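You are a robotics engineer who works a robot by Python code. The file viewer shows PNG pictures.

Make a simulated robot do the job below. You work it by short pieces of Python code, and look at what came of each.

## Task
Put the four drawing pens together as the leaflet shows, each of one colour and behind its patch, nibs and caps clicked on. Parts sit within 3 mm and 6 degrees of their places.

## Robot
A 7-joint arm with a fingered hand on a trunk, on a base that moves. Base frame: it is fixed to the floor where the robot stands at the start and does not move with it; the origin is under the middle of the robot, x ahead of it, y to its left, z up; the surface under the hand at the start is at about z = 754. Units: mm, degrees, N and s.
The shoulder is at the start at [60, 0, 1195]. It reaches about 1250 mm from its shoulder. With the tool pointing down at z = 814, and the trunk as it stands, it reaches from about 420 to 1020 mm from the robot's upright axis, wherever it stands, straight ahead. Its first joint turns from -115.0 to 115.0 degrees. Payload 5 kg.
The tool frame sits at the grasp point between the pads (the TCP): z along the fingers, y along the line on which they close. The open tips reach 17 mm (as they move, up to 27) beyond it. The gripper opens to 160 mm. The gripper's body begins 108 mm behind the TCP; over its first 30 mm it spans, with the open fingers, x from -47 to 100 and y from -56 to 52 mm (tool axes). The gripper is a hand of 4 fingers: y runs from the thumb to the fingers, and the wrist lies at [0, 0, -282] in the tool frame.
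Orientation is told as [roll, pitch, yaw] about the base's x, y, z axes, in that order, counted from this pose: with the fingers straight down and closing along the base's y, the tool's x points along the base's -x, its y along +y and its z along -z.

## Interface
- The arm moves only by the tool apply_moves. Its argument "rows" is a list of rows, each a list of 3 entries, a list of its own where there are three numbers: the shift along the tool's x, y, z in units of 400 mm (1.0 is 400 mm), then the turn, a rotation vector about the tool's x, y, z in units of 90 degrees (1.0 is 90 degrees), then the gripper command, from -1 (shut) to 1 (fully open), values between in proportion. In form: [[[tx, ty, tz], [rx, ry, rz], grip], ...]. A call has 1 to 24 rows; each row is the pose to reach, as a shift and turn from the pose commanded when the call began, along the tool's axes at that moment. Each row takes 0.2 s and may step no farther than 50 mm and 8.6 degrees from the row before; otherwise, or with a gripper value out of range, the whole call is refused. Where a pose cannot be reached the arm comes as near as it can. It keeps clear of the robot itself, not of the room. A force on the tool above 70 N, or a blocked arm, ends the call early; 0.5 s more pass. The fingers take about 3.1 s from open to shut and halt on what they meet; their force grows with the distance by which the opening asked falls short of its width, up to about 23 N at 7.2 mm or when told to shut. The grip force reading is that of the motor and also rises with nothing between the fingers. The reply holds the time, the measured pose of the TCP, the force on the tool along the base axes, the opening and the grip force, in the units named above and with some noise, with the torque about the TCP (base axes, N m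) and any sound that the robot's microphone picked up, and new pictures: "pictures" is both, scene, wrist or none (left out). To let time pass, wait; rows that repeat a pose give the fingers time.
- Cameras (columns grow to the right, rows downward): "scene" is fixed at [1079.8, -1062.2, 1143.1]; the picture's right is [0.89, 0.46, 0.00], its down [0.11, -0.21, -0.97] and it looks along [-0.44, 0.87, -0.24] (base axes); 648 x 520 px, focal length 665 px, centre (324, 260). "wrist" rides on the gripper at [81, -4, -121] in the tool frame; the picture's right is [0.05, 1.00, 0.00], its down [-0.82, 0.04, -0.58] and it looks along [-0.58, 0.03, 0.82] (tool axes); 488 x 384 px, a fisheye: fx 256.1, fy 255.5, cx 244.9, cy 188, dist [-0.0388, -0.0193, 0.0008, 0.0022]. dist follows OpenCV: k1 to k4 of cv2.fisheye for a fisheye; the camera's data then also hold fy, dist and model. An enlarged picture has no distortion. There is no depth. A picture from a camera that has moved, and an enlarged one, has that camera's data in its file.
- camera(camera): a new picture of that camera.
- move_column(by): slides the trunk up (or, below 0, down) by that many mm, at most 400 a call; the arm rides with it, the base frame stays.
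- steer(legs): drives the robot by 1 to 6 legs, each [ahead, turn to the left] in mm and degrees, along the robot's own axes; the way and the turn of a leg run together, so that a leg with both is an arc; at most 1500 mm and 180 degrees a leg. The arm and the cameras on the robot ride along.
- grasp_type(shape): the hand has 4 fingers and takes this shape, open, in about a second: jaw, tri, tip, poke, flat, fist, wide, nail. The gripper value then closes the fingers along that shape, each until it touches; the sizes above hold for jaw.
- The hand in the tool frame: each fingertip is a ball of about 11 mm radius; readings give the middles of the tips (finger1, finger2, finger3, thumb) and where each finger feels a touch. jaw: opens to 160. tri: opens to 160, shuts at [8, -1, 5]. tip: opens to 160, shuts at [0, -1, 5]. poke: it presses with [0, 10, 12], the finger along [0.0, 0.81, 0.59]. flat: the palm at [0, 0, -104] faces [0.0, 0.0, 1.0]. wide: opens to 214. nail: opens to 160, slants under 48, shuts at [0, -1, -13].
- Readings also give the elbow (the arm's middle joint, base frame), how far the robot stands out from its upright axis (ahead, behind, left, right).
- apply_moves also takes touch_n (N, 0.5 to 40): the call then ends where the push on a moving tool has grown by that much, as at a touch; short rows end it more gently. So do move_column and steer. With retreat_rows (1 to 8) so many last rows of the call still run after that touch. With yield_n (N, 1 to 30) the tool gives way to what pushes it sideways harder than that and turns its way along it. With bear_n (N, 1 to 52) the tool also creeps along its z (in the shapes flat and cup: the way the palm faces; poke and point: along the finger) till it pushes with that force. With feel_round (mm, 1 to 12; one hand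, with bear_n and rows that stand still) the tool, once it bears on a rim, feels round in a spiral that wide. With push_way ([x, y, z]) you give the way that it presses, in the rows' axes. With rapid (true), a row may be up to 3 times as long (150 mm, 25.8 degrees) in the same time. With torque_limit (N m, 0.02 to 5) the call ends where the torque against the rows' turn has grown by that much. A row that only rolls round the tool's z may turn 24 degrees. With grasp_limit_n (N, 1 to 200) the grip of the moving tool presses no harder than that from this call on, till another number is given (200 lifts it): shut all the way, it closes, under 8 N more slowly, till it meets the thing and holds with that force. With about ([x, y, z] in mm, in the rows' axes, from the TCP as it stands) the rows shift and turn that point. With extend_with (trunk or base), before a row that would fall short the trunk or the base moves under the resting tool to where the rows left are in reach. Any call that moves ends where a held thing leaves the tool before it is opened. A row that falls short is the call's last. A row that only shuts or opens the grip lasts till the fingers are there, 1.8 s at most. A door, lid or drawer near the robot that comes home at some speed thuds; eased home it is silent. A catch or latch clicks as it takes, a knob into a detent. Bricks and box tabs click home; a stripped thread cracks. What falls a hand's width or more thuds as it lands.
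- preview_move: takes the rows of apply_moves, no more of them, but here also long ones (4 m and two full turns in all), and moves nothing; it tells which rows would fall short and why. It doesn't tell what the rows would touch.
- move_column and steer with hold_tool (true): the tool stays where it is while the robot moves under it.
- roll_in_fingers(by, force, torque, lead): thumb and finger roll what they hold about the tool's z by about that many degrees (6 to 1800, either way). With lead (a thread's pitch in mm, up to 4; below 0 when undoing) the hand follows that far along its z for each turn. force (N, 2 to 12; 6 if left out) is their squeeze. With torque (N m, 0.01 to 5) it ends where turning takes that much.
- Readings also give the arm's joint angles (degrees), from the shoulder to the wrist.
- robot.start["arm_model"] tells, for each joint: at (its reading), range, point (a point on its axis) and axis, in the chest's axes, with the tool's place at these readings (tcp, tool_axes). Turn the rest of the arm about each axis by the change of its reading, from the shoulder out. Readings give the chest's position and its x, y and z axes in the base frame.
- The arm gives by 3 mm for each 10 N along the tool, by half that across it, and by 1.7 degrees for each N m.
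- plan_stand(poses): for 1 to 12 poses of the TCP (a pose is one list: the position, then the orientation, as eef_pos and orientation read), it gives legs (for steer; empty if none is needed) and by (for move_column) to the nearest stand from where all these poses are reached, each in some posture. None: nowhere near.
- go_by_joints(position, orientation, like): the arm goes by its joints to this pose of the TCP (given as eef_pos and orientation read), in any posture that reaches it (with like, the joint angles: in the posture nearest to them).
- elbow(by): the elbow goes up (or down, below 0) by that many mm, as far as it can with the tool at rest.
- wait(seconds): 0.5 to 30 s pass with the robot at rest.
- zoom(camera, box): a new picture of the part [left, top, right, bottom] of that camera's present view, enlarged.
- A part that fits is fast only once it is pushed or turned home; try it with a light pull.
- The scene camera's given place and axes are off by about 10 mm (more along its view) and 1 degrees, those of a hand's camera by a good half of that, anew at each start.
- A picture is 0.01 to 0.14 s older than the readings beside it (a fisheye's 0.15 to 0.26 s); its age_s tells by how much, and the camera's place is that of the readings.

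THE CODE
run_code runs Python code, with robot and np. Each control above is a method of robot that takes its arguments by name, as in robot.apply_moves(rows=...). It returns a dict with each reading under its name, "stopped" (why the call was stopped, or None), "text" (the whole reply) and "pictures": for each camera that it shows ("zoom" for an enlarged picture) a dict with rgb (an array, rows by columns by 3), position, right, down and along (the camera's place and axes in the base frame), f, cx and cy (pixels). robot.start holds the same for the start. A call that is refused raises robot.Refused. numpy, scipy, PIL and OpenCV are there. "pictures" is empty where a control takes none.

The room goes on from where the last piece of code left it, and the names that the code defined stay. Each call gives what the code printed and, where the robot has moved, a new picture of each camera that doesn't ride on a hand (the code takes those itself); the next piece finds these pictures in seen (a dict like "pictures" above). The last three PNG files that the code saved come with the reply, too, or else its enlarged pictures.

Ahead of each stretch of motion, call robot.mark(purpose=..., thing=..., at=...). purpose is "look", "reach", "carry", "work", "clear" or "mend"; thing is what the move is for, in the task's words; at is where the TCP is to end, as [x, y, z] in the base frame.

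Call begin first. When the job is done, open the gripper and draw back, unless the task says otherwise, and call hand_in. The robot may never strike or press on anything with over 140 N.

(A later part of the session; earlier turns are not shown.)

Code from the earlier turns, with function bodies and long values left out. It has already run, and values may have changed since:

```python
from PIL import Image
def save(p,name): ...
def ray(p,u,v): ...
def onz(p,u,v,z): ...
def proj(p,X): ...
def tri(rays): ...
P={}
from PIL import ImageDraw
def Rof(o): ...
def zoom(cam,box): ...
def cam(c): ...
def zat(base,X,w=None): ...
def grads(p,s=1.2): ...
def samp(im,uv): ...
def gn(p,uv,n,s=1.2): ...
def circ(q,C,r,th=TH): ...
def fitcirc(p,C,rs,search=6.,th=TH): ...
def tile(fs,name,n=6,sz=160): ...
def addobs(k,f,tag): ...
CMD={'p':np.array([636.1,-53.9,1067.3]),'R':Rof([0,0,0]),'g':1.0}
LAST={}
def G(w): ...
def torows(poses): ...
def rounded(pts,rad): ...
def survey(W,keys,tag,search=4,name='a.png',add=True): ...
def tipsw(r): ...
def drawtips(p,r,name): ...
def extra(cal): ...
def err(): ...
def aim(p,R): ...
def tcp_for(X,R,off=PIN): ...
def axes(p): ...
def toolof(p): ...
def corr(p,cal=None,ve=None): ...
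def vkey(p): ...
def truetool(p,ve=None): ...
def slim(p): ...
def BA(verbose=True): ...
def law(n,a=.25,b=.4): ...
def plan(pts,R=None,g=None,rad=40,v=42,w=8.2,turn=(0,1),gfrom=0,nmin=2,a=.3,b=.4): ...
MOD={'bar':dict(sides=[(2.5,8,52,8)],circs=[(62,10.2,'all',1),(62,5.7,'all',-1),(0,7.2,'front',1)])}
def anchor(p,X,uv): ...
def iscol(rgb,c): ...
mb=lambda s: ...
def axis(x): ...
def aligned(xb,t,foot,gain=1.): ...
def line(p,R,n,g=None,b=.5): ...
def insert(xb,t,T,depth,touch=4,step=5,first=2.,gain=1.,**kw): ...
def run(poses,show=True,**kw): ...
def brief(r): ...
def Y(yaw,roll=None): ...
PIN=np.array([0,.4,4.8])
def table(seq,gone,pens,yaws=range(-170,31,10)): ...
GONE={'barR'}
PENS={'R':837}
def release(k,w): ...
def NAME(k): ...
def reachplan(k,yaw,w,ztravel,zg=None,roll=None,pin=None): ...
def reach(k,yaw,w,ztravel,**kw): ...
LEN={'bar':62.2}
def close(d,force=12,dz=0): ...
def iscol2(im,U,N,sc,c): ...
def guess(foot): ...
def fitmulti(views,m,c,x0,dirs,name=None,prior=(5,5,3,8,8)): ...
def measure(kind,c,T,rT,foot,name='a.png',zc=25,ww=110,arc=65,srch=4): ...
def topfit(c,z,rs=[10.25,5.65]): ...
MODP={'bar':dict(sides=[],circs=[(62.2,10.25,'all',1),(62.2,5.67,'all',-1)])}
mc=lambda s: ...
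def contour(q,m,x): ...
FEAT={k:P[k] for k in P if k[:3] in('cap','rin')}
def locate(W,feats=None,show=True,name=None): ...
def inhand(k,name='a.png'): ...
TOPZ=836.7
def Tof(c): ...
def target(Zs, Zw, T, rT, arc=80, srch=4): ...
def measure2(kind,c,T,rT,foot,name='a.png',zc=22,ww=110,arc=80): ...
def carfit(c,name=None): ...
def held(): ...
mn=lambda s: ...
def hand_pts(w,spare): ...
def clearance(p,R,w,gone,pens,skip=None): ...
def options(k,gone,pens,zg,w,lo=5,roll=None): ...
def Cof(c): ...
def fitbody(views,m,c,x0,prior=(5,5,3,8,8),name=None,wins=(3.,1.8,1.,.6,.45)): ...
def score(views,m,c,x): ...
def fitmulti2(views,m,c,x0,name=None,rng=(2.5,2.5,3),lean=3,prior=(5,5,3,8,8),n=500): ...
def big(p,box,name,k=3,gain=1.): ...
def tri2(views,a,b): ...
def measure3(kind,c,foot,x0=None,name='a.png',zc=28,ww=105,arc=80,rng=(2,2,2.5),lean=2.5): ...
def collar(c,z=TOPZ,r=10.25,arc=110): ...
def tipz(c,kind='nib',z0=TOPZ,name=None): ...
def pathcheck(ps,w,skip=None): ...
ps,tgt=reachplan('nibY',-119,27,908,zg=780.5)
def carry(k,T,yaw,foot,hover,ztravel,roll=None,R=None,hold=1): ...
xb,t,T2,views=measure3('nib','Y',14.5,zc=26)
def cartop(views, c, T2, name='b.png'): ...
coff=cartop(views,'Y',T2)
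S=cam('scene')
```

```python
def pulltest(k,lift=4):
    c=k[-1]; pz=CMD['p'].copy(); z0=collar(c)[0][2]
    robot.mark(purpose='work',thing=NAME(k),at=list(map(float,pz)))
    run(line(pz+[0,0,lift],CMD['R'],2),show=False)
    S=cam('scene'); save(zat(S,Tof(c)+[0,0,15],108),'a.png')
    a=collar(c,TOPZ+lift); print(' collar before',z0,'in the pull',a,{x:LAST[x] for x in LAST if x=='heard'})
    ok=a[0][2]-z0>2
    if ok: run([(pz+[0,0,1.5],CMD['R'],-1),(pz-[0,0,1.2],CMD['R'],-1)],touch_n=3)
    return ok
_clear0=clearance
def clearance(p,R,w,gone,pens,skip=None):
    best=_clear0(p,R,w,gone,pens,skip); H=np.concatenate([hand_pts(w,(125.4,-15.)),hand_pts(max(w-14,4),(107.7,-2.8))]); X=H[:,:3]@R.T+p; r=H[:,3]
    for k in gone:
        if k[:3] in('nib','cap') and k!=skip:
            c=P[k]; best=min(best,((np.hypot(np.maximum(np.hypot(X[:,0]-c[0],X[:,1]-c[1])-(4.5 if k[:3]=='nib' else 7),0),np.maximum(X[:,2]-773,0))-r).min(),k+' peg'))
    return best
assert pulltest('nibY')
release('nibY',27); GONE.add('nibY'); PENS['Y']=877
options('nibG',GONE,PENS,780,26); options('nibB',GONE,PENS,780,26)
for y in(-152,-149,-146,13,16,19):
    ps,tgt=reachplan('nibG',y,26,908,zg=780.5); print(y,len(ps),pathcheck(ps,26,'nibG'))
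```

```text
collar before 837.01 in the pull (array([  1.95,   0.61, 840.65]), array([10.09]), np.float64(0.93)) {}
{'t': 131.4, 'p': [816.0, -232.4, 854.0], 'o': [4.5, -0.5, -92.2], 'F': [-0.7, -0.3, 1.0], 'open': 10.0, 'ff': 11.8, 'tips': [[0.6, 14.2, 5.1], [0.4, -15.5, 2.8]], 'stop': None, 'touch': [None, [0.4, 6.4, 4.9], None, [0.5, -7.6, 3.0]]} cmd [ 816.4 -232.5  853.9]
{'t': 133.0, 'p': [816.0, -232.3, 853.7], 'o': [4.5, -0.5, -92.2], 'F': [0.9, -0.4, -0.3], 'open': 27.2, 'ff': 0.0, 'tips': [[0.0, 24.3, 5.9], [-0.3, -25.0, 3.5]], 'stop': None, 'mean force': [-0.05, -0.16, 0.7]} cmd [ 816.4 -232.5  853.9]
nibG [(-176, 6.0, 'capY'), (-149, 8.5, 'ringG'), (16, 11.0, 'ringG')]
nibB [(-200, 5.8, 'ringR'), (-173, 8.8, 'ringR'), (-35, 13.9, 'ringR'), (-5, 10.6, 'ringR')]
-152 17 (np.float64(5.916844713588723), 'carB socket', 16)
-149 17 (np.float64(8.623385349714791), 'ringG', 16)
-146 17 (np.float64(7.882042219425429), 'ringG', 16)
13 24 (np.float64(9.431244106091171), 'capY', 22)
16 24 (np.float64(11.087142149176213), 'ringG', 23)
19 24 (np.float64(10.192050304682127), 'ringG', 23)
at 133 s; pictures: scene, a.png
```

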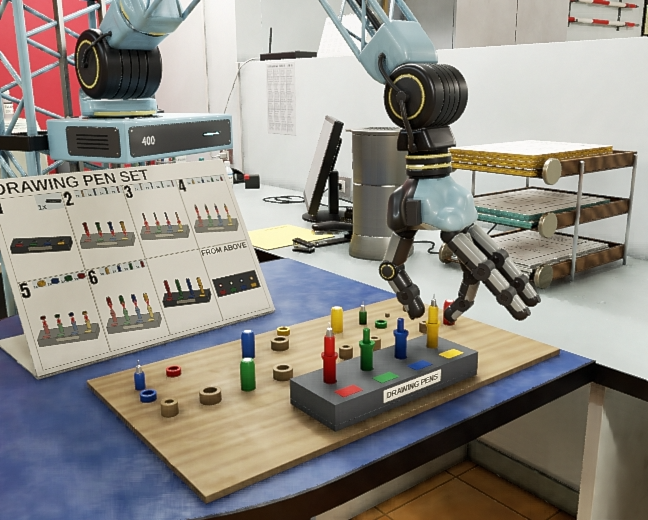

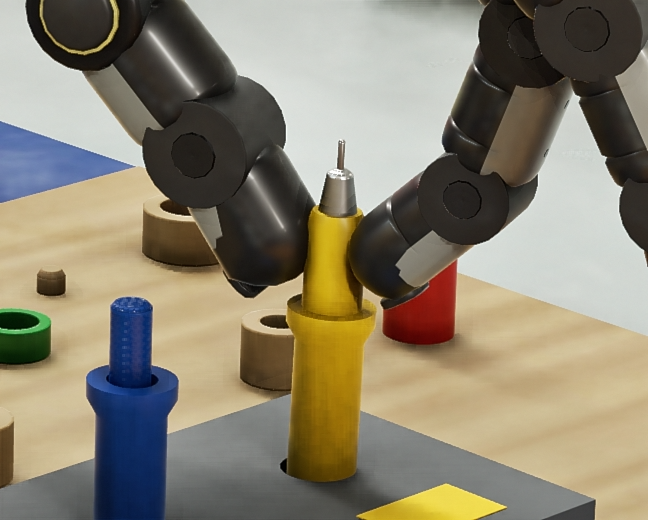

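```python
reach('nibG',-148.5,26,908,zg=781)
d=inhand('nibG','b.png')
W=cam('wrist'); save(W,'a.png')
```

```text
{'t': 136.6, 'p': [651.6, -100.0, 786.5], 'o': [3.7, -0.1, -148.5], 'F': [0.9, -0.2, -0.3], 'open': 26.9, 'ff': 0.0, 'tips': [[0.3, 22.6, 5.8], [-0.3, -25.0, 3.5]], 'stop': None} cmd [ 651.8 -101.4  785.8]
 located by ['capY', 'ringG', 'ringY'] err [ 0.    0.01  0.02  0.06 -1.4  -0.05] sd [0.24 0.28 0.4 ] worst 0.03
 top seen [-0.87 -1.17 -1.56] {'med': 0.092, 'n': [93]} | axis at pinch, tool frame [-0.95  1.11  4.8 ] below top 20.8 tool-cmd [-0.4 -0.1  1. ]
at 137 s; pictures: scene, b.png, a.png
```

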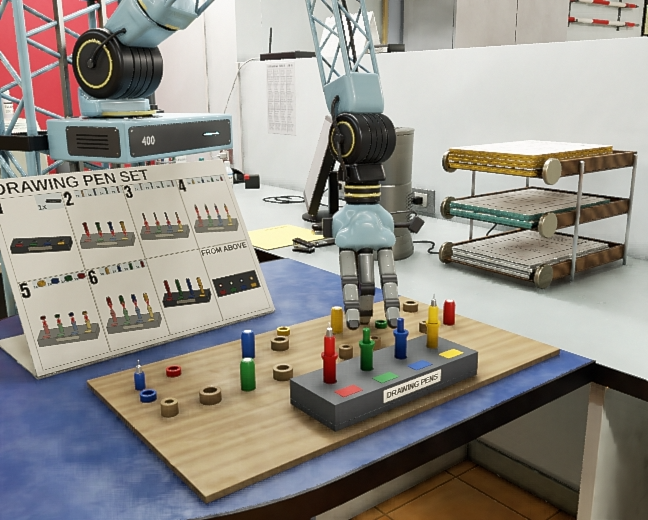

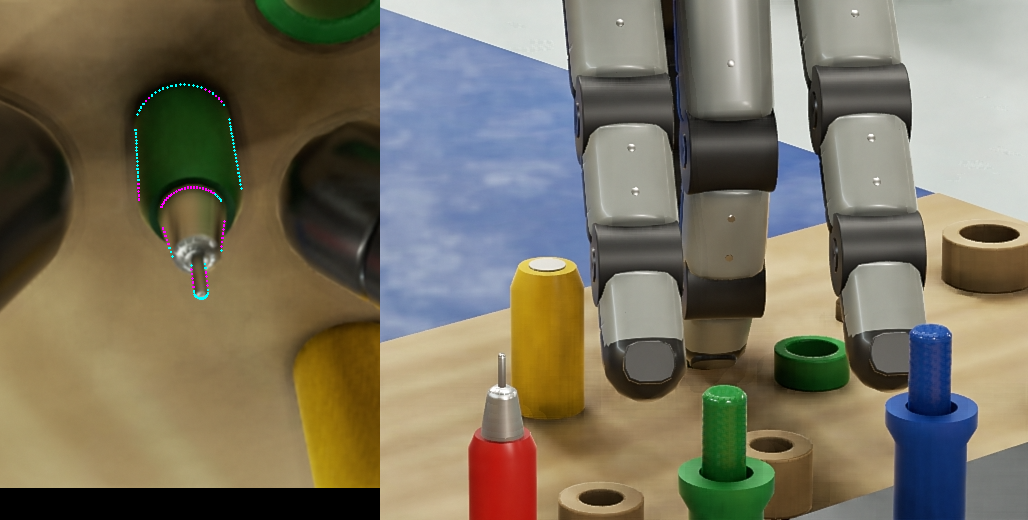

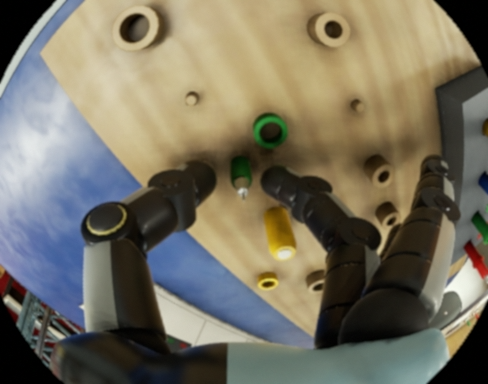

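```python
def inhand(k,name='a.png',hp=None):
    W=cam('wrist'); locate(W,{a:X for a,X in FEAT.items() if a not in GONE}); t,R=truetool(W); kind=k[:3]; L=LEN[kind]
    Zw=zat(W,P[k]-[0,0,min(10,L/2)],100); S=cam('scene'); Zs=zat(S,P[k]-[0,0,min(10,L/2)],108); q=corr(Zw)
    x0=[*P[k][:2],P[k][2]-L,0,0]; m=dict(MOD[kind]); m.update(MODP.get(kind,{}))
    xb,info=fitmulti([(Zw,q)],m,k[-1],x0,[np.zeros(3),1.5*R[:,0],-1.5*R[:,0],1.5*R[:,1],-1.5*R[:,1]],prior=(6,6,.05,.02,.02),name=name)
    mid=xb[:3]+axis(xb)*L*.5; mid=onz(q,*proj(q,mid)[0],P[k][2]-L*.5); tt=mid+[0,0,L*.5]
    d=R.T@(tt-t); a=R.T@[0,0,1.]; qq=d+a*(PIN[2]-d[2])/a[2]
    f,th=LAST['fingertips'][1],LAST['fingertips'][3]; yc=(f[1]+th[1])/2+.6
    print(' top seen',(tt-P[k]).round(2),info,'| axis at pinch, tool frame',qq.round(2),'gap centre',round(yc,1),'pinch over foot',round(L-(PIN[2]-d[2]),1),'tool-cmd',(t-CMD['p']).round(1))
    im=Image.new('RGB',(380+648,520)); im.paste(Image.open(name),(0,0)); im.paste(Image.fromarray(Zs['rgb']),(380,0)); im.save(name)
    return np.array([qq[0],qq[1]-yc,L-(PIN[2]-d[2])])
d=inhand('nibG','b.png'); print(d)
assert abs(d[:2]).max()<2.5
close(d*[.9,.85,0],12,dz=1.8)
carry('nibG',Cof('G')+[-.8,0,0],-95,15,8,912)
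xb,t,T2,views=measure3('nib','G',14.5,zc=26)
coff=cartop(views,'G',T2); print('foot-cartridge',(xb[:3]-T2-coff).round(2))
Image.open('a.png').save('a.png')
```

```text
located by ['capY', 'ringG', 'ringY'] err [-0.    0.01  0.02  0.06 -1.39 -0.05] sd [0.24 0.28 0.4 ] worst 0.03
 top seen [-0.08 -0.52  0.  ] {'med': 0.092, 'n': [82]} | axis at pinch, tool frame [0.06 0.97 4.8 ] gap centre -0.6 pinch over foot 17.9 tool-cmd [-0.4 -0.1  1. ]
[ 0.06256994  1.56669661 17.87962831]
{'t': 138.3, 'p': [652.3, -101.5, 785.5], 'o': [3.8, 0.0, -148.5], 'F': [1.1, -1.1, 0.3], 'open': 9.7, 'ff': 12.4, 'tips': [[-0.1, 13.0, 6.2], [0.0, -18.0, 3.2]], 'stop': None, 'mean force': [0.57, -0.59, 0.07], 'touch': [None, [-0.6, 4.9, 5.1], None, [-0.4, -8.5, 3.3]]} cmd [ 652.6 -102.6  784.1]
{'t': 141.9, 'p': [764.8, -341.4, 881.4], 'o': [3.5, 0.2, -94.9], 'F': [-0.3, 0.1, -0.8], 'open': 9.2, 'ff': 12.0, 'tips': [[-0.1, 13.0, 6.2], [0.0, -18.0, 3.2]], 'stop': None, 'touch': [None, [0.4, 5.2, 4.9], None, [-0.1, -8.3, 3.0]]} cmd [ 765.4 -341.6  882.8]
 located by ['capB', 'capG'] err [-0.    0.04  0.04  0.15 -1.88  2.71] sd [0.42 0.48 0.61] worst 0.04
 collar: scene [-0.52 -0.28  0.  ] [10.18] 0.97 wrist [-0.71 -0.77  0.  ] [10.2] 0.93
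 foot-collar [-0.23 -0.13 25.63] lean [ 1.3 -0. ] len 40.2 ray gaps 0.59 0.39 [112] [107] in tool [-0.18 -2.85 19.46] tool-cmd [ 0.  -0.3 -0.9]
 cartridge-collar [-0.34 -0.44] {'med': 0.033, 'n': [54]} {'med': 0.107, 'n': [27]}
foot-cartridge [0.1  0.31 7.53]
at 142 s; pictures: scene, w.png, b.png, a.png
```

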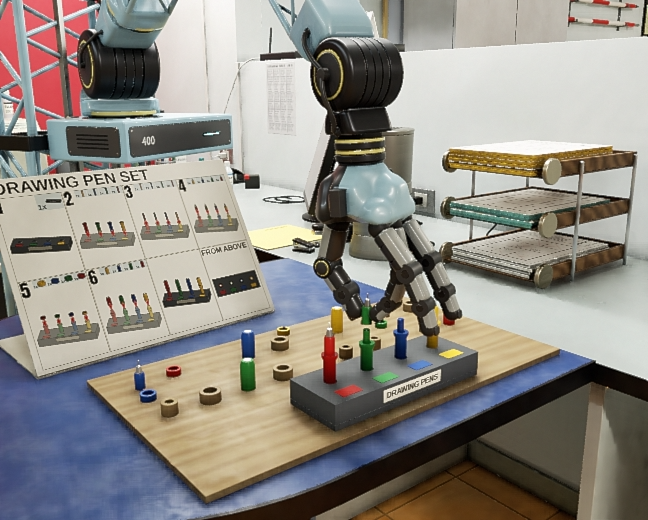

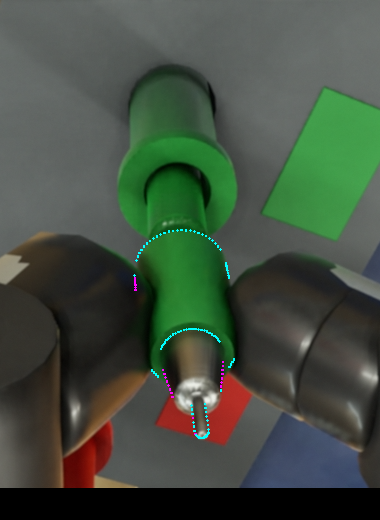

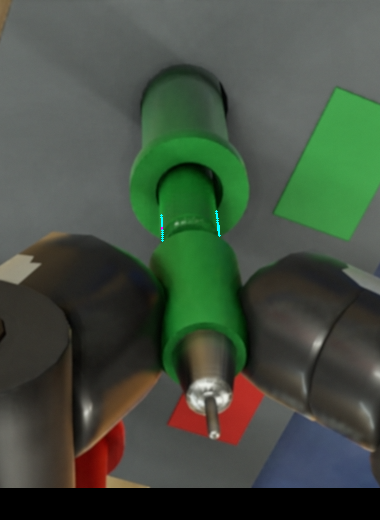

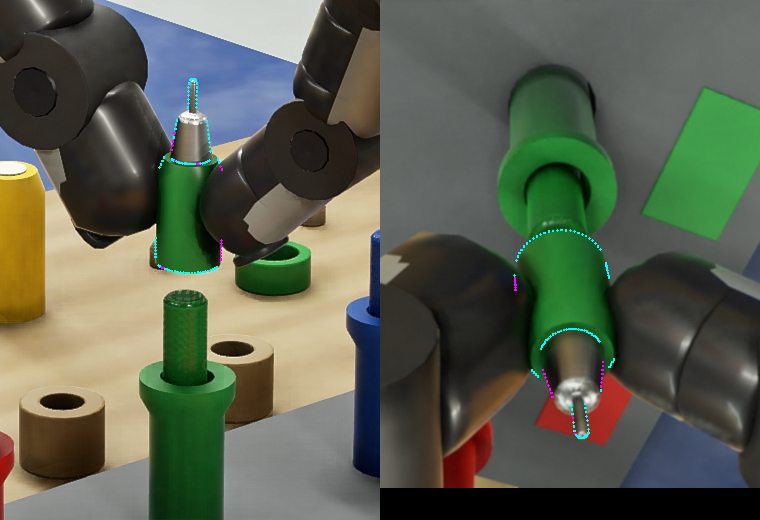

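```python
robot.mark(purpose='work',thing='green nib',at=list(map(float,CMD['p']-[0,0,26])))
r=insert(xb,t,T2+coff,22,touch=5,first=3.5,gain=.6,step=4)
print(collar('G'),tipz('G'))
assert 'snap' in str(r.get('heard'))
assert pulltest('nibG')
release('nibG',27); GONE.add('nibG'); PENS['G']=877
ps,tgt=reachplan('nibB',-36,27,910,zg=780.5); print(len(ps),pathcheck(ps,27,'nibB'))
assert pathcheck(ps,27,'nibB')[0]>8
reach('nibB',-36,27,910,zg=780.5)
d=inhand('nibB','b.png'); print(d)
```

```text
{'t': 143.9, 'p': [766.2, -340.3, 854.0], 'o': [4.2, -0.1, -95.0], 'F': [-0.2, -0.7, 4.0], 'open': 9.4, 'ff': 11.8, 'tips': [[-0.1, 13.0, 6.2], [0.0, -18.0, 3.2]], 'stop': None, 'touch': [None, [0.2, 4.9, 5.2], None, [-0.5, -8.1, 3.1]], 'heard': 'snap'} cmd [ 765.1 -341.9  853.3]
 foot depth about 19.9
(array([  0.41,   0.18, 837.05]), array([10.38]), np.float64(0.82)) ([[0.3, 0.1, 837.6], [0.5, 0.2, 877.0]], [115])
 collar before 837.02 in the pull (array([  0.51,   0.22, 839.7 ]), array([10.25]), np.float64(0.8)) {}
{'t': 145.8, 'p': [764.7, -341.4, 855.5], 'o': [4.1, -0.1, -94.9], 'F': [-0.4, -0.8, 2.7], 'open': 9.4, 'ff': 12.5, 'tips': [[-0.1, 13.0, 6.2], [0.0, -18.0, 3.2]], 'stop': "stopped in row 2: the force on the tool changed by as much as was asked; the commanded pose now lies on the row's line, as far along as the tool got", 'touch': [None, [-0.1, 4.5, 4.2], None, [0.2, -8.4, 3.5]]} cmd [ 765.1 -341.9  855.5]
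{'t': 147.5, 'p': [764.7, -341.4, 855.0], 'o': [4.1, -0.1, -94.9], 'F': [0.3, 0.1, -0.3], 'open': 27.5, 'ff': 0.1, 'tips': [[-0.1, 25.7, 5.1], [0.2, -25.5, 3.7]], 'stop': None, 'mean force': [-0.12, -0.16, 0.81]} cmd [ 765.1 -341.9  855.5]
21 (np.float64(14.223347759307476), 'ringR', 20)
{'t': 152.1, 'p': [487.5, -458.3, 784.4], 'o': [3.8, -0.1, -36.2], 'F': [-0.6, -0.6, 0.5], 'open': 27.5, 'ff': 0.0, 'tips': [[-0.1, 25.7, 5.1], [0.2, -25.5, 3.7]], 'stop': None} cmd [ 487.2 -457.9  785.3]
 located by ['ringR', 'capB'] err [ 0.02 -0.01 -0.01 -0.28 -0.61  0.42] sd [0.36 0.2  0.42] worst 0.03
 top seen [ 0.22 -0.65  0.  ] {'med': 0.083, 'n': [119]} | axis at pinch, tool frame [0.24 0.01 4.8 ] gap centre 0.7 pinch over foot 14.8 tool-cmd [ 0.6 -0.5 -1.5]
[ 0.23945301 -0.69230326 14.7947057 ]
at 152 s; pictures: scene, a.png, b.png
```

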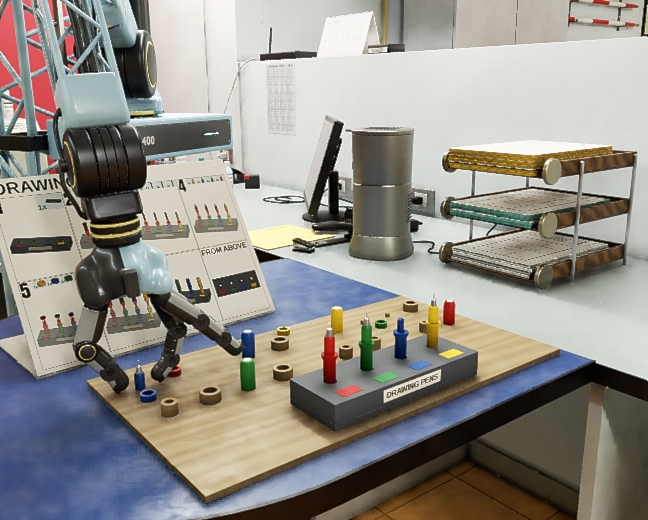

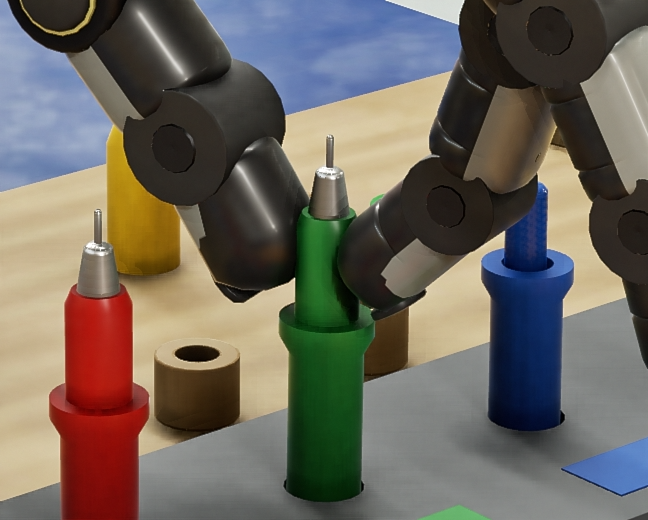

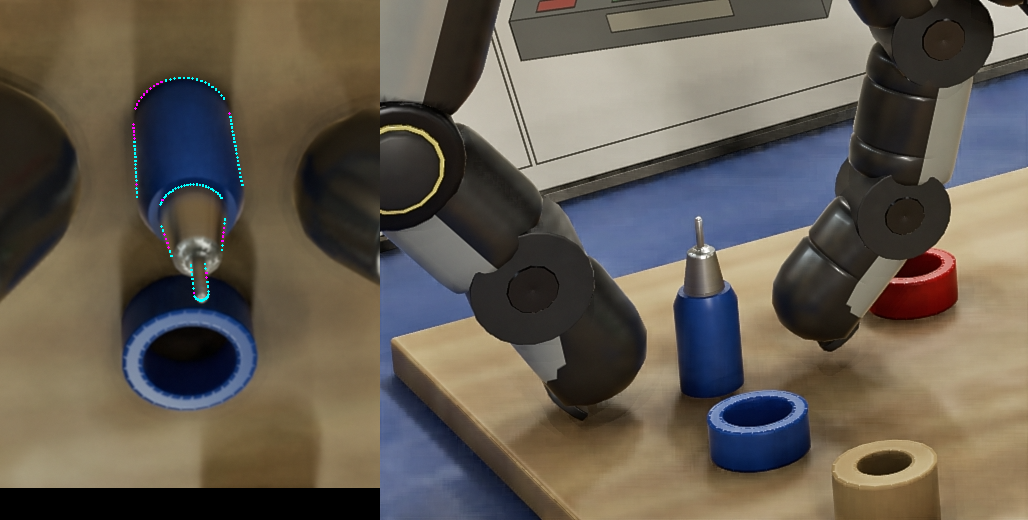

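```python
close([.2,-.3,0],12,dz=-.3)
carry('nibB',Cof('B')+[-.9,0,0],-92,15,8,918)
xb,t,T2,views=measure3('nib','B',14.5,zc=26)
coff=cartop(views,'B',T2); print('foot-cartridge',(xb[:3]-T2-coff).round(2))
Image.open('a.png').save('a.png')
```

```text
{'t': 154.2, 'p': [487.7, -457.6, 784.2], 'o': [3.8, -0.1, -36.2], 'F': [-0.6, 0.4, -0.5], 'open': 9.8, 'ff': 12.4, 'tips': [[0.1, 14.9, 5.9], [0.3, -14.9, 4.3]], 'stop': None, 'mean force': [-0.14, -0.34, 0.09], 'touch': [None, [0.0, 8.4, 4.3], None, [0.6, -5.0, 3.9]]} cmd [ 486.9 -458.   785.5]
{'t': 158.6, 'p': [788.1, -286.7, 881.8], 'o': [3.6, -0.1, -91.7], 'F': [0.0, -0.1, 0.5], 'open': 9.5, 'ff': 11.2, 'tips': [[0.1, 14.9, 5.9], [0.3, -14.9, 4.3]], 'stop': None, 'touch': [None, [-0.2, 7.8, 4.7], None, [0.2, -5.2, 3.9]]} cmd [ 788.  -287.2  883.1]
 located by ['capB'] err [-0.   -0.01  0.01  0.45 -0.39 -0.27] sd [1.01 0.66 0.95] worst 0.01
 collar: scene [-0.69  0.5   0.  ] [10.14] 0.95 wrist [-1.16  0.63  0.  ] [10.18] 0.9
 foot-collar [-0.39  0.07 26.69] lean [ 1.08 -0.82] len 39.4 ray gaps 0.26 0.13 [117] [109] in tool [ 0.75 -0.31 18.26] tool-cmd [ 0.1 -0.6 -1.4]
 cartridge-collar [-0.18 -0.68] {'med': 0.053, 'n': [54]} {'med': 0.068, 'n': [26]}
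foot-cartridge [-0.21  0.75  8.59]
at 159 s; pictures: scene, w.png, b.png, a.png
```

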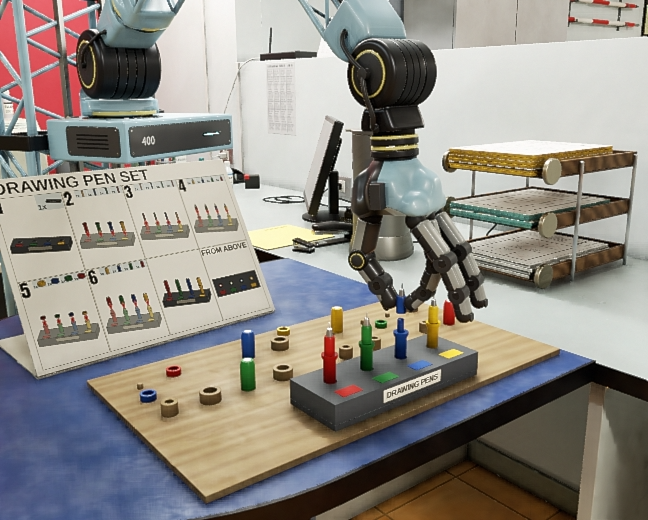

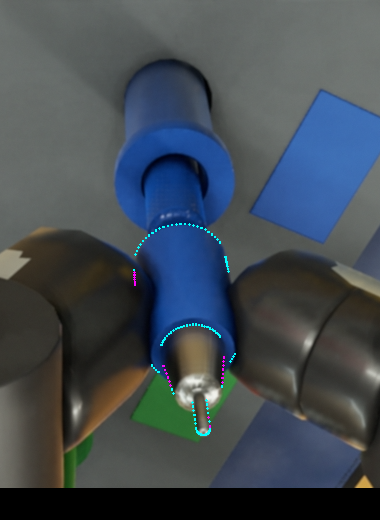

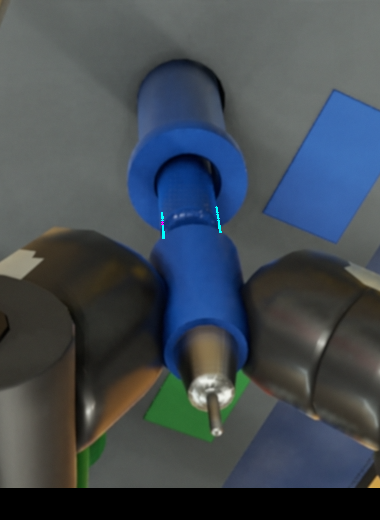

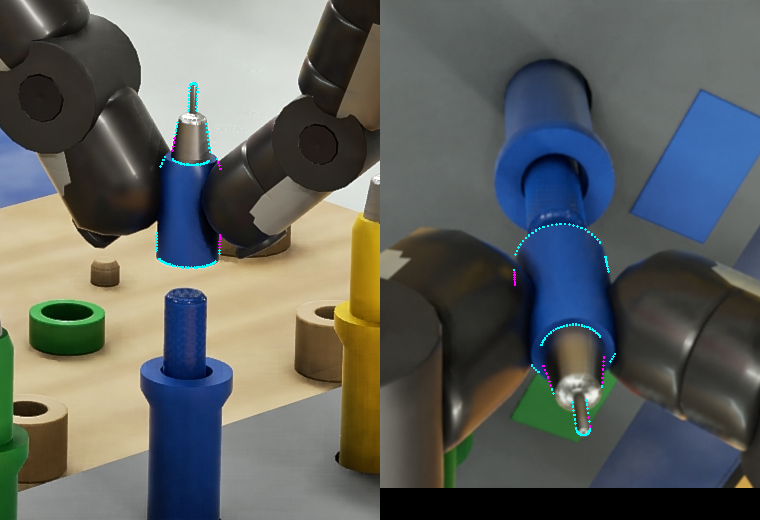

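```python
robot.mark(purpose='work',thing='blue nib',at=list(map(float,CMD['p']-[0,0,27])))
r=insert(xb,t,T2+coff*[.8,.7,1],22,touch=5,first=4,gain=.6,step=4)
print(collar('B'),tipz('B'))
assert 'snap' in str(r.get('heard'))
assert pulltest('nibB',4.5)
release('nibB',27); GONE.add('nibB'); PENS['B']=877
S=cam('scene')
mr=lambda s: dict(sides=[(1,s[1],s[0]-1,s[1],8)],circs=[(s[0],s[1]-.2,'back',1),(s[0],s[2],'all',-1),(0,s[1],'front',1)],ch=(.3,.3))
for k in['ringR','ringB','ringY']:
    Z=zat(S,P[k]); x,info=fitbody([(Z,corr(Z))],mr,k[-1],[*P[k][:2],764.2,0,0,9.6,10.5,7.3],prior=(.2,.2,1,.05,.05,2,1,1),name='b.png' if k=='ringR' else None,wins=(1.,.7,.45)); print(k,(x[:2]-P[k][:2]).round(2),x[2:].round(2),info)
for k in['ringR','ringB','ringY','ringG']: options(k,GONE,PENS,778,33,lo=3)
```

```text
{'t': 160.9, 'p': [786.4, -287.3, 855.5], 'o': [4.4, -0.4, -91.7], 'F': [0.2, -0.2, 0.8], 'open': 9.4, 'ff': 11.9, 'tips': [[0.1, 14.9, 5.9], [0.3, -14.9, 4.3]], 'stop': "stopped in row 8: the force on the tool changed by as much as was asked; the commanded pose now lies on the row's line, as far along as the tool got", 'touch': [None, [0.0, 8.3, 5.6], None, [-0.7, -4.8, 3.7]], 'heard': 'snap'} cmd [ 788.1 -287.6  855.5]
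 foot depth about 17.7
(array([ -0.63,  -0.24, 836.99]), array([10.35]), np.float64(0.87)) ([[-0.4, -0.2, 834.3], [-0.8, -0.3, 876.6]], [107])
 collar before 836.98 in the pull (array([ -0.42,  -0.16, 841.18]), array([10.35]), np.float64(0.87)) {}
{'t': 162.8, 'p': [787.3, -287.0, 856.3], 'o': [4.4, -0.4, -91.7], 'F': [-0.9, 0.2, -0.3], 'open': 9.3, 'ff': 12.4, 'tips': [[0.1, 14.9, 5.9], [0.3, -14.9, 4.3]], 'stop': "stopped in row 2: the force on the tool changed by as much as was asked; the commanded pose now lies on the row's line, as far along as the tool got", 'touch': [None, [-0.7, 8.0, 4.6], None, [-0.1, -5.0, 4.2]]} cmd [ 788.1 -287.6  856.3]
{'t': 164.5, 'p': [787.3, -287.0, 856.5], 'o': [4.4, -0.4, -91.7], 'F': [0.9, 0.5, -0.6], 'open': 27.9, 'ff': 0.1, 'tips': [[0.1, 23.4, 6.1], [0.1, -25.3, 4.2]], 'stop': None, 'mean force': [-0.01, 0.01, -0.14]} cmd [ 788.1 -287.6  856.3]
ringR [-0.01 -0.01] [764.57  -0.     0.     9.33  10.4    7.27] {'med': 0.037, 'n': [112]}
ringB [-0.02 -0.02] [764.5   -0.     0.     9.32  10.4    7.24] {'med': 0.034, 'n': [112]}
ringY [0.01 0.01] [764.54   0.    -0.     9.5   10.4    7.39] {'med': 0.042, 'n': [65]}
ringR [(-200, 12.0, 'nibB peg'), (-176, 13.8, 'nibB peg'), (-146, 7.8, 'carG socket'), (-116, 5.7, 'carG socket'), (-86, 5.7, 'barB socket'), (-32, 8.7, 'capB'), (28, 20.5, 'nibB peg'), (67, 13.3, 'leaflet')]
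ringB [(-200, 22.6, 'nibB peg'), (-77, 9.7, 'capG'), (-50, 7.5, 'capG'), (-14, 21.8, 'nibB peg')]
ringY [(-179, 7.8, 'barG socket'), (-128, 8.8, 'barG socket'), (-107, 19.4, 'barG socket'), (-56, 8.9, 'capY'), (-17, 13.6, 'capY')]
ringG [(-194, 10.4, 'carR socket'), (-173, 4.1, 'nibY peg'), (-158, 6.1, 'nibY peg'), (-143, 4.0, 'stand'), (-134, 6.6, 'nibG peg'), (-8, 9.8, 'barR socket'), (34, 12.9, 'nibG peg')]
at 164 s; pictures: scene, a.png, b.png
```

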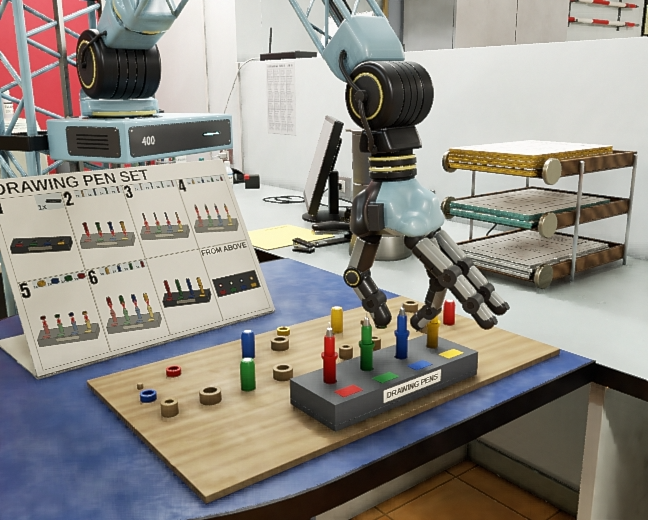

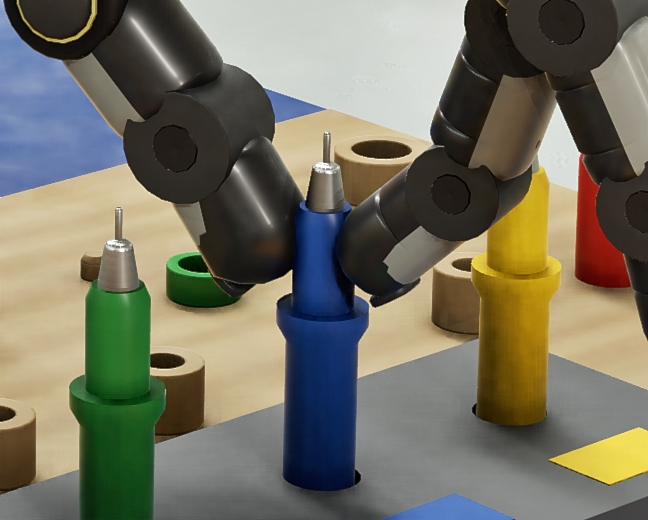

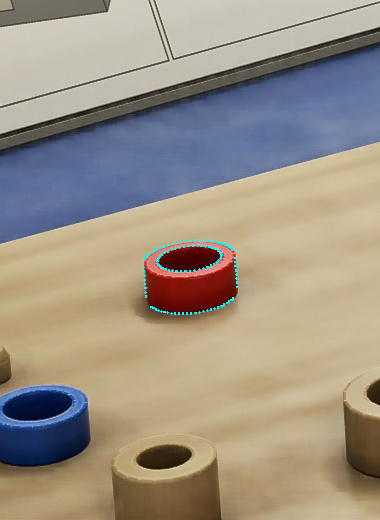

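```python
ZB=764.5
robot.mark(purpose='clear',thing='blue nib',at=list(map(float,CMD['p']+[0,0,55])))
r=run(line(CMD['p']+[0,0,55],CMD['R'],4))
robot.mark(purpose='reach',thing='yellow ring',at=[float(P['ringY'][0]),float(P['ringY'][1]),768.])
r=robot.grasp_type(shape='nail'); print(brief(r),r['fingertips']); CMD['g']=1.
tg=np.array([*P['ringY'][:2],822.]); c=CMD['p']
ps=plan([[tg[0],tg[1],c[2]-15],tg],Y(-107,0),G(32),rad=60,v=30); print(len(ps))
r=run(ps); print(r['fingertips'])
W=cam('wrist'); S=cam('scene'); save(zat(S,np.array(r['eef_pos'])+[30,0,10],160),'a.png'); save(zat(W,np.array(r['eef_pos']),180),'b.png')
```

```text
{'t': 165.8, 'p': [786.2, -285.9, 913.6], 'o': [4.4, -0.4, -91.7], 'F': [0.2, 0.1, -0.7], 'open': 27.9, 'ff': 0.0, 'tips': [[0.1, 23.4, 6.1], [0.1, -25.3, 4.2]], 'stop': None} cmd [ 788.1 -287.6  911.3]
{'t': 166.7, 'p': [786.4, -286.1, 913.1], 'o': [4.4, -0.4, -91.7], 'F': [-0.1, 0.7, -0.2], 'open': 159.8, 'ff': 0.0, 'tips': [[0.0, 89.5, 7.4], [0.0, -87.1, 6.3]], 'stop': None} [[29.8, 125.4, -14.7], [0.0, 89.5, 7.4], [-30.0, 123.7, -14.9], [0.0, -87.1, 6.3]]
15
{'t': 170.2, 'p': [558.9, -202.4, 823.3], 'o': [0.2, 0.0, -106.9], 'F': [0.3, -0.7, -0.3], 'open': 32.5, 'ff': 0.2, 'tips': [[-0.1, 23.3, -13.2], [-0.1, -29.2, -14.9]], 'stop': None} cmd [ 556.9 -201.9  822. ]
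[[30.7, 118.5, -9.7], [-0.1, 23.3, -13.2], [-30.0, 121.5, -12.7], [-0.1, -29.2, -14.9]]
at 170 s; pictures: scene, a.png, b.png
```

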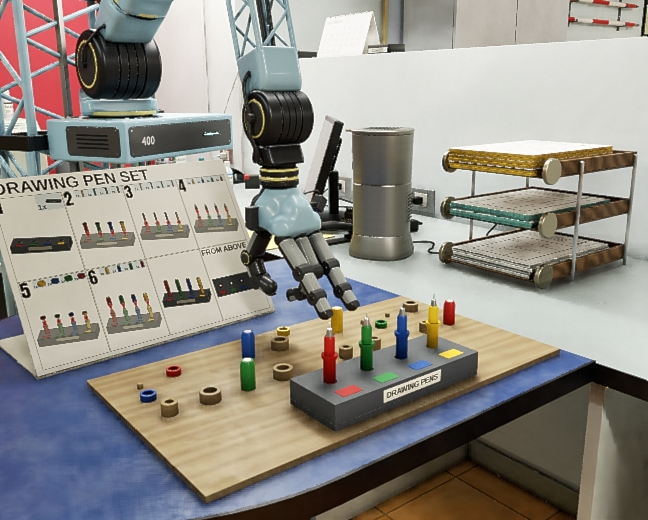

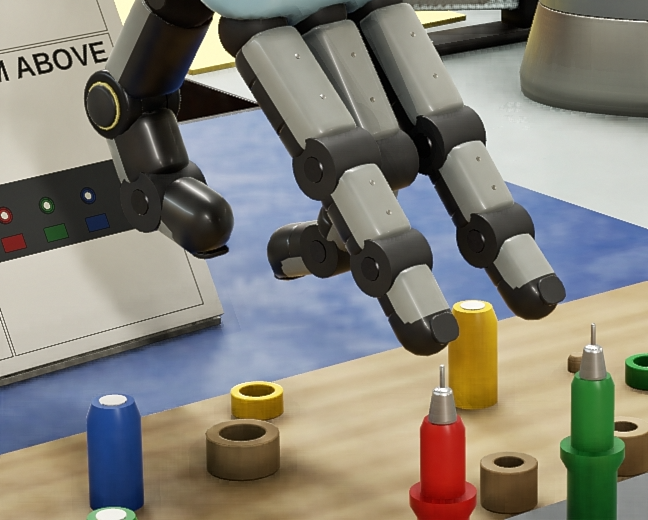

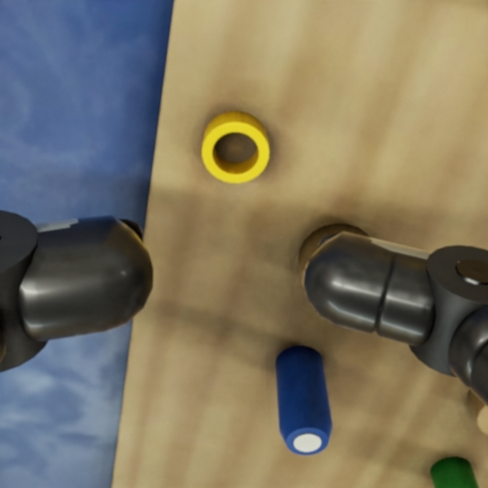

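```python
locate(W); t,R=truetool(W); print(t,LAST['eef_pos'])
rr=dict(LAST); rr['eef_pos']=t
Z=zat(S,t+[0,0,14],60); drawtips(Z,rr,'a.png'); q=corr(Z)
im=Image.open('a.png'); d_=ImageDraw.Draw(im)
for z in(-14,-4,0):
    u=proj(q,[t+R@[0,y,z] for y in(-40,40)]); d_.line([tuple(u[0]),tuple(u[1])],fill=(255,0,0))
for y in(-20,-10,0,10,20):
    u=proj(q,[t+R@[0,y,z] for z in(-25,0)]); d_.line([tuple(u[0]),tuple(u[1])],fill=(255,255,0))
im.save('a.png')
Z=zat(W,t+[0,0,14],150); drawtips(Z,rr,'b.png')
```

```text
located by ['ringR', 'capB', 'capG', 'capY', 'ringY'] err [ 0.03  0.06 -0.01 -0.02 -1.64 -0.92] sd [0.14 0.17 0.31] worst 0.09
[ 557.59077895 -203.07150483  821.714766  ] [558.9, -202.4, 823.3]
at 170 s; pictures: a.png, b.png
```

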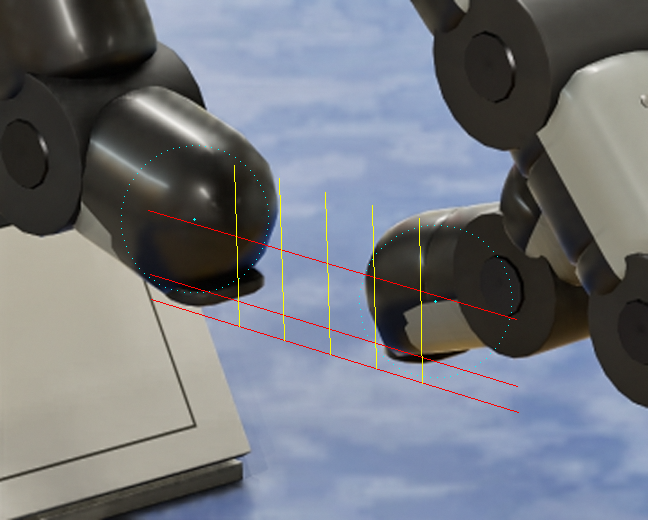

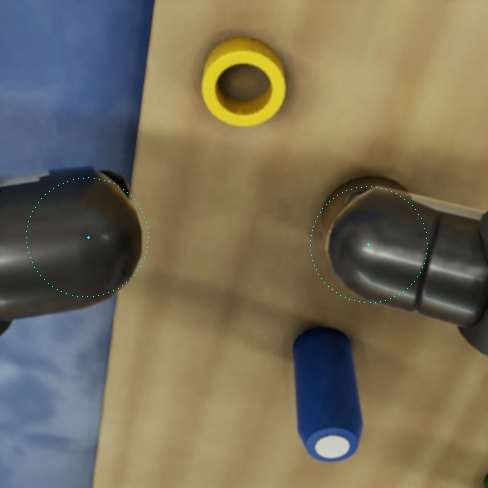

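```python
RR=2.7
NP=np.array([0,-1.5,-3.8])   # between the nails, tool frame
def ringpose(k,yaw,h): R=Y(yaw,RR); return np.array([*P[k][:2],ZB+h])-R@NP,R
p,Rr=ringpose('ringY',-107,4.5)
r=run(plan([p+[0,0,25],p],Rr,v=16,rad=12,b=.55)); print(r['fingertips'])
LEN['rin']=9.4
MOD['rin']=dict(sides=[(1,10.4,8.4,10.4,8)],circs=[(9.4,10.25,'back',1),(9.4,7.27,'all',-1),(0,10.4,'front',1)],ch=(.3,.3))
def ringlook(k,name='b.png'):
    W=cam('wrist'); locate(W,{a:X for a,X in FEAT.items() if a not in GONE}); t,R=truetool(W)
    Zw=zat(W,P[k]-[0,0,3],120); S=cam('scene'); Zs=zat(S,P[k]+[0,0,5],108)
    f=fitcirc(Zw,P[k],[10.4,7.25],3); d=R.T@(f['C']-[0,0,4.7]-t); f_,th=LAST['fingertips'][1],LAST['fingertips'][3]; yc=(f_[1]+th[1])/2+1.0
    print(' ring seen',(f['C']-P[k]).round(2),f['r'].round(2),round(f['frac'],2),'middle in tool frame',d.round(2),'gap centre',round(yc,1),'nails over board',round((t+R@NP)[2]-ZB,1),'tool-cmd',(t-CMD['p']).round(1))
    im=Image.new('RGB',(488+648,520)); im.paste(Image.fromarray(Zw['rgb']),(0,0)); im.paste(Image.fromarray(Zs['rgb']),(488,0)); im.save(name)
    return np.array([d[0],d[1]-yc,(t+R@NP)[2]-ZB])
d=ringlook('ringY')
```

```text
{'t': 171.7, 'p': [558.8, -202.5, 766.0], 'o': [2.6, 0.3, -106.8], 'F': [0.7, -0.7, -0.2], 'open': 32.0, 'ff': 0.0, 'tips': [[0.1, 25.7, -11.4], [-0.1, -29.3, -13.7]], 'stop': None} cmd [ 558.5 -202.4  765.3]
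[[29.7, 118.9, -9.0], [0.1, 25.7, -11.4], [-29.5, 125.3, -15.3], [-0.1, -29.3, -13.7]]
 located by ['ringR', 'capB', 'capY', 'ringY'] err [-0.04  0.05  0.    0.25 -0.62  0.8 ] sd [0.14 0.21 0.25] worst 0.17
 ring seen [0.06 0.04 0.  ] [10.51  7.2 ] 1.0 middle in tool frame [-1.47 -2.83 -2.2 ] gap centre -0.8 nails over board 6.3 tool-cmd [1.7 1.1 1.8]
at 172 s; pictures: scene, b.png
```

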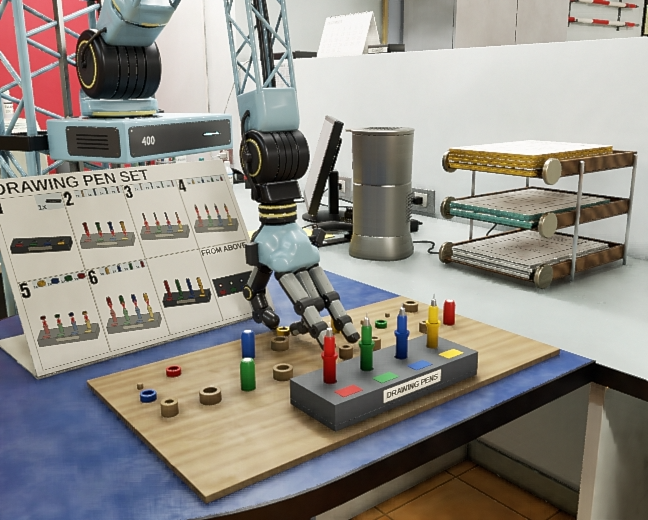

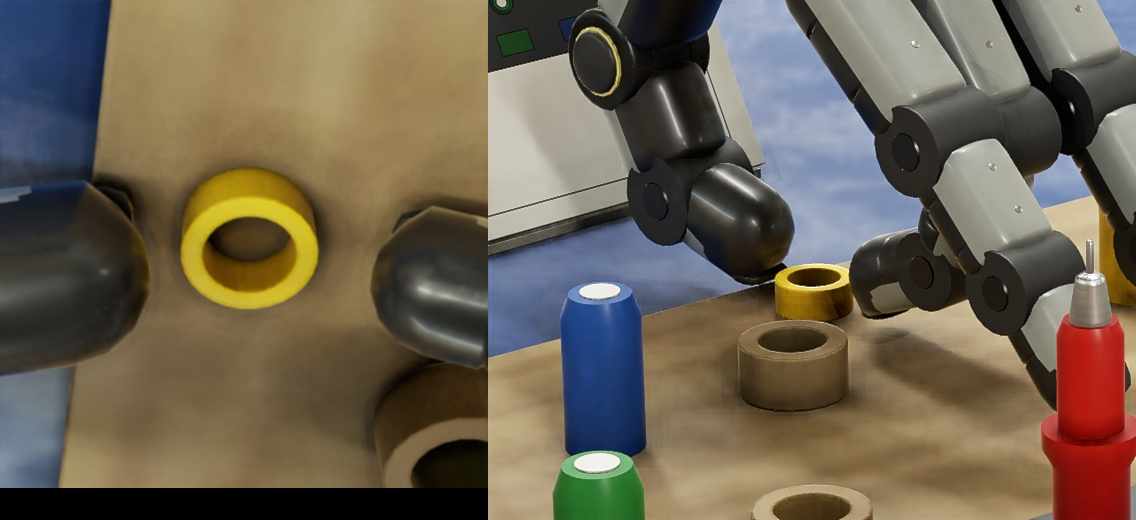

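```python
def ringdown(d,gy=.6):
    p=CMD['p']+CMD['R']@np.array([d[0]*.9,d[1]*gy,0]); h=d[2]
    ps=[(p-[0,0,max(h-3,0)],CMD['R'],CMD['g']),(p-[0,0,h-1],CMD['R'],CMD['g']),(p-[0,0,h+1],CMD['R'],CMD['g']),(p-[0,0,h+3],CMD['R'],CMD['g'])]
    return run(ps,touch_n=2.5)
r=ringdown(d); print(r['fingertips'],r.get('touch'))
d2=ringlook('ringY')
```

```text
{'t': 172.9, 'p': [557.1, -202.6, 762.9], 'o': [2.6, 0.3, -106.8], 'F': [-0.1, 0.1, 0.1], 'open': 32.1, 'ff': 0.1, 'tips': [[0.1, 25.7, -11.4], [-0.1, -29.3, -13.7]], 'stop': "stopped in row 3: the force on the tool changed by as much as was asked; the commanded pose now lies on the row's line, as far along as the tool got", 'touch': [None, None, None, [-0.7, -25.9, -2.6]]} cmd [ 557.  -203.3  762.9]
[[29.9, 118.5, -9.9], [0.1, 25.7, -11.4], [-29.5, 125.3, -15.3], [-0.1, -29.3, -13.7]] [None, None, None, [-0.7, -25.9, -2.6]]
 located by ['ringR', 'capB', 'capY', 'ringY'] err [ 0.01  0.   -0.01  1.35  0.13 -0.36] sd [0.14 0.2  0.22] worst 0.04
 ring seen [-0.02  0.03  0.  ] [10.52  7.19] 0.99 middle in tool frame [ 1.79 -0.39 -7.65] gap centre -0.8 nails over board 0.7 tool-cmd [ 0.1 -0.5 -1.4]
at 173 s; pictures: scene, b.png
```

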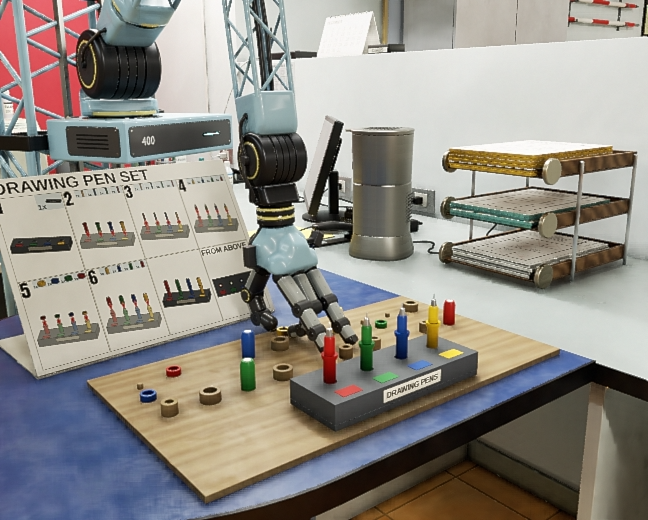

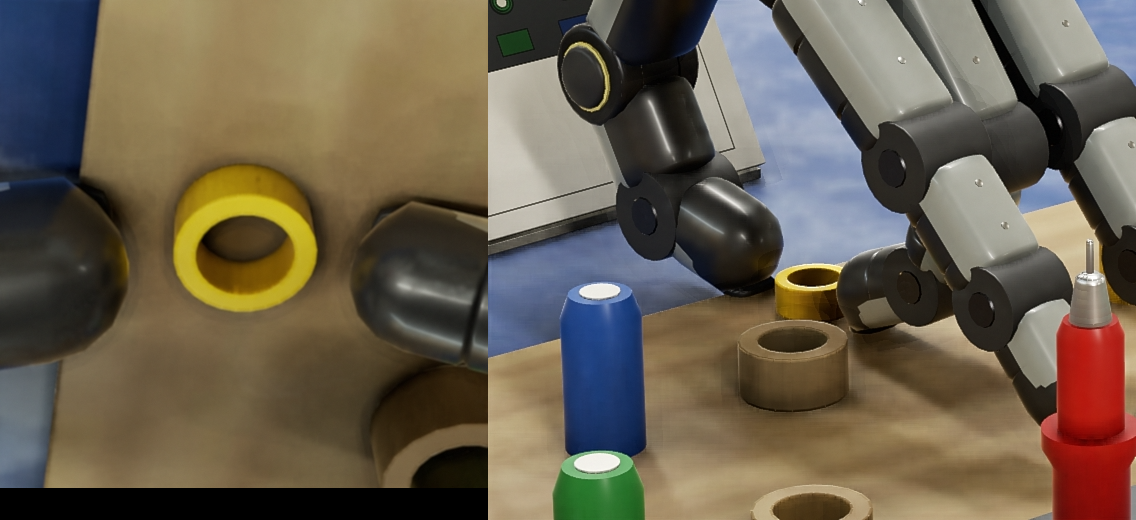

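```python
p=CMD['p']+CMD['R']@np.array([1.0,0,0]); keep=(p.copy(),CMD['R'].copy())
r=run([(p,CMD['R'],CMD['g']),(p,CMD['R'],-1),(p,CMD['R'],-1)],grasp_limit_n=6,bear_n=2); print(r['text'])
CMD['p']=np.array([keep[0][0],keep[0][1],CMD['p'][2]]); CMD['R']=keep[1]
d2=ringlook('ringY')
```

```text
{'t': 174.8, 'p': [558.1, -201.2, 762.2], 'o': [3.0, 0.2, -106.7], 'F': [0.6, -0.5, 1.4], 'open': 14.4, 'ff': 5.0, 'tips': [[-0.8, 15.6, -12.1], [1.1, -21.5, -13.2]], 'stop': None, 'mean force': [0.0, -0.05, 1.37], 'touch': [[30.4, 110.5, 5.2], [-0.2, 8.6, -8.6], [-29.9, 111.6, 4.1], [0.7, -12.1, -9.9]]} cmd [ 558.1 -201.2  762.2]
time: 174.8
eef_pos: [558.1, -201.2, 762.2]
orientation: [3.0, 0.2, -106.7]
force: [0.6, -0.5, 1.4]
mean force: [0.0, -0.05, 1.37]
wrist_torque: [-0.01, -0.17, -0.01]
opening: 14.4
finger_force: 5.0
shape: nail
fingertips: [[30.9, 110.3, -4.8], [-0.8, 15.6, -12.1], [-29.9, 112.2, -4.1], [1.1, -21.5, -13.2]]
touch: [[30.4, 110.5, 5.2], [-0.2, 8.6, -8.6], [-29.9, 111.6, 4.1], [0.7, -12.1, -9.9]]
joint angles: [22.3, 48.8, 0.0, 121.7, 3.8, 6.7, -9.2]
elbow: [434.8, -153.5, 1491.1]
joints allow a turn about the tool's z of: [250.0, -230.0]
trunk travel left (down, up): [-550.0, 440.0]
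robot x, y, heading: [1.9, -1.6, 0.1]
stands out: [690.0, 310.0, 350.0, 350.0]
chest position: [0.0, 0.6, 1195.5]
chest axes: [[1.0, 0.0, 0.0], [0.0, 1.0, 0.0], [0.0, 0.0, 1.0]]
 located by ['ringR', 'capB', 'capY'] err [ 0.02  0.03 -0.08  1.01  0.   -0.95] sd [0.22 0.25 0.3 ] worst 0.11
 ring seen [-2.18  0.66  0.  ] [10.53  7.2 ] 0.81 middle in tool frame [ 0.23 -2.79 -7.74] gap centre -2.0 nails over board 0.8 tool-cmd [ 0.4 -0.  -0.7]
at 175 s; pictures: scene, b.png
```

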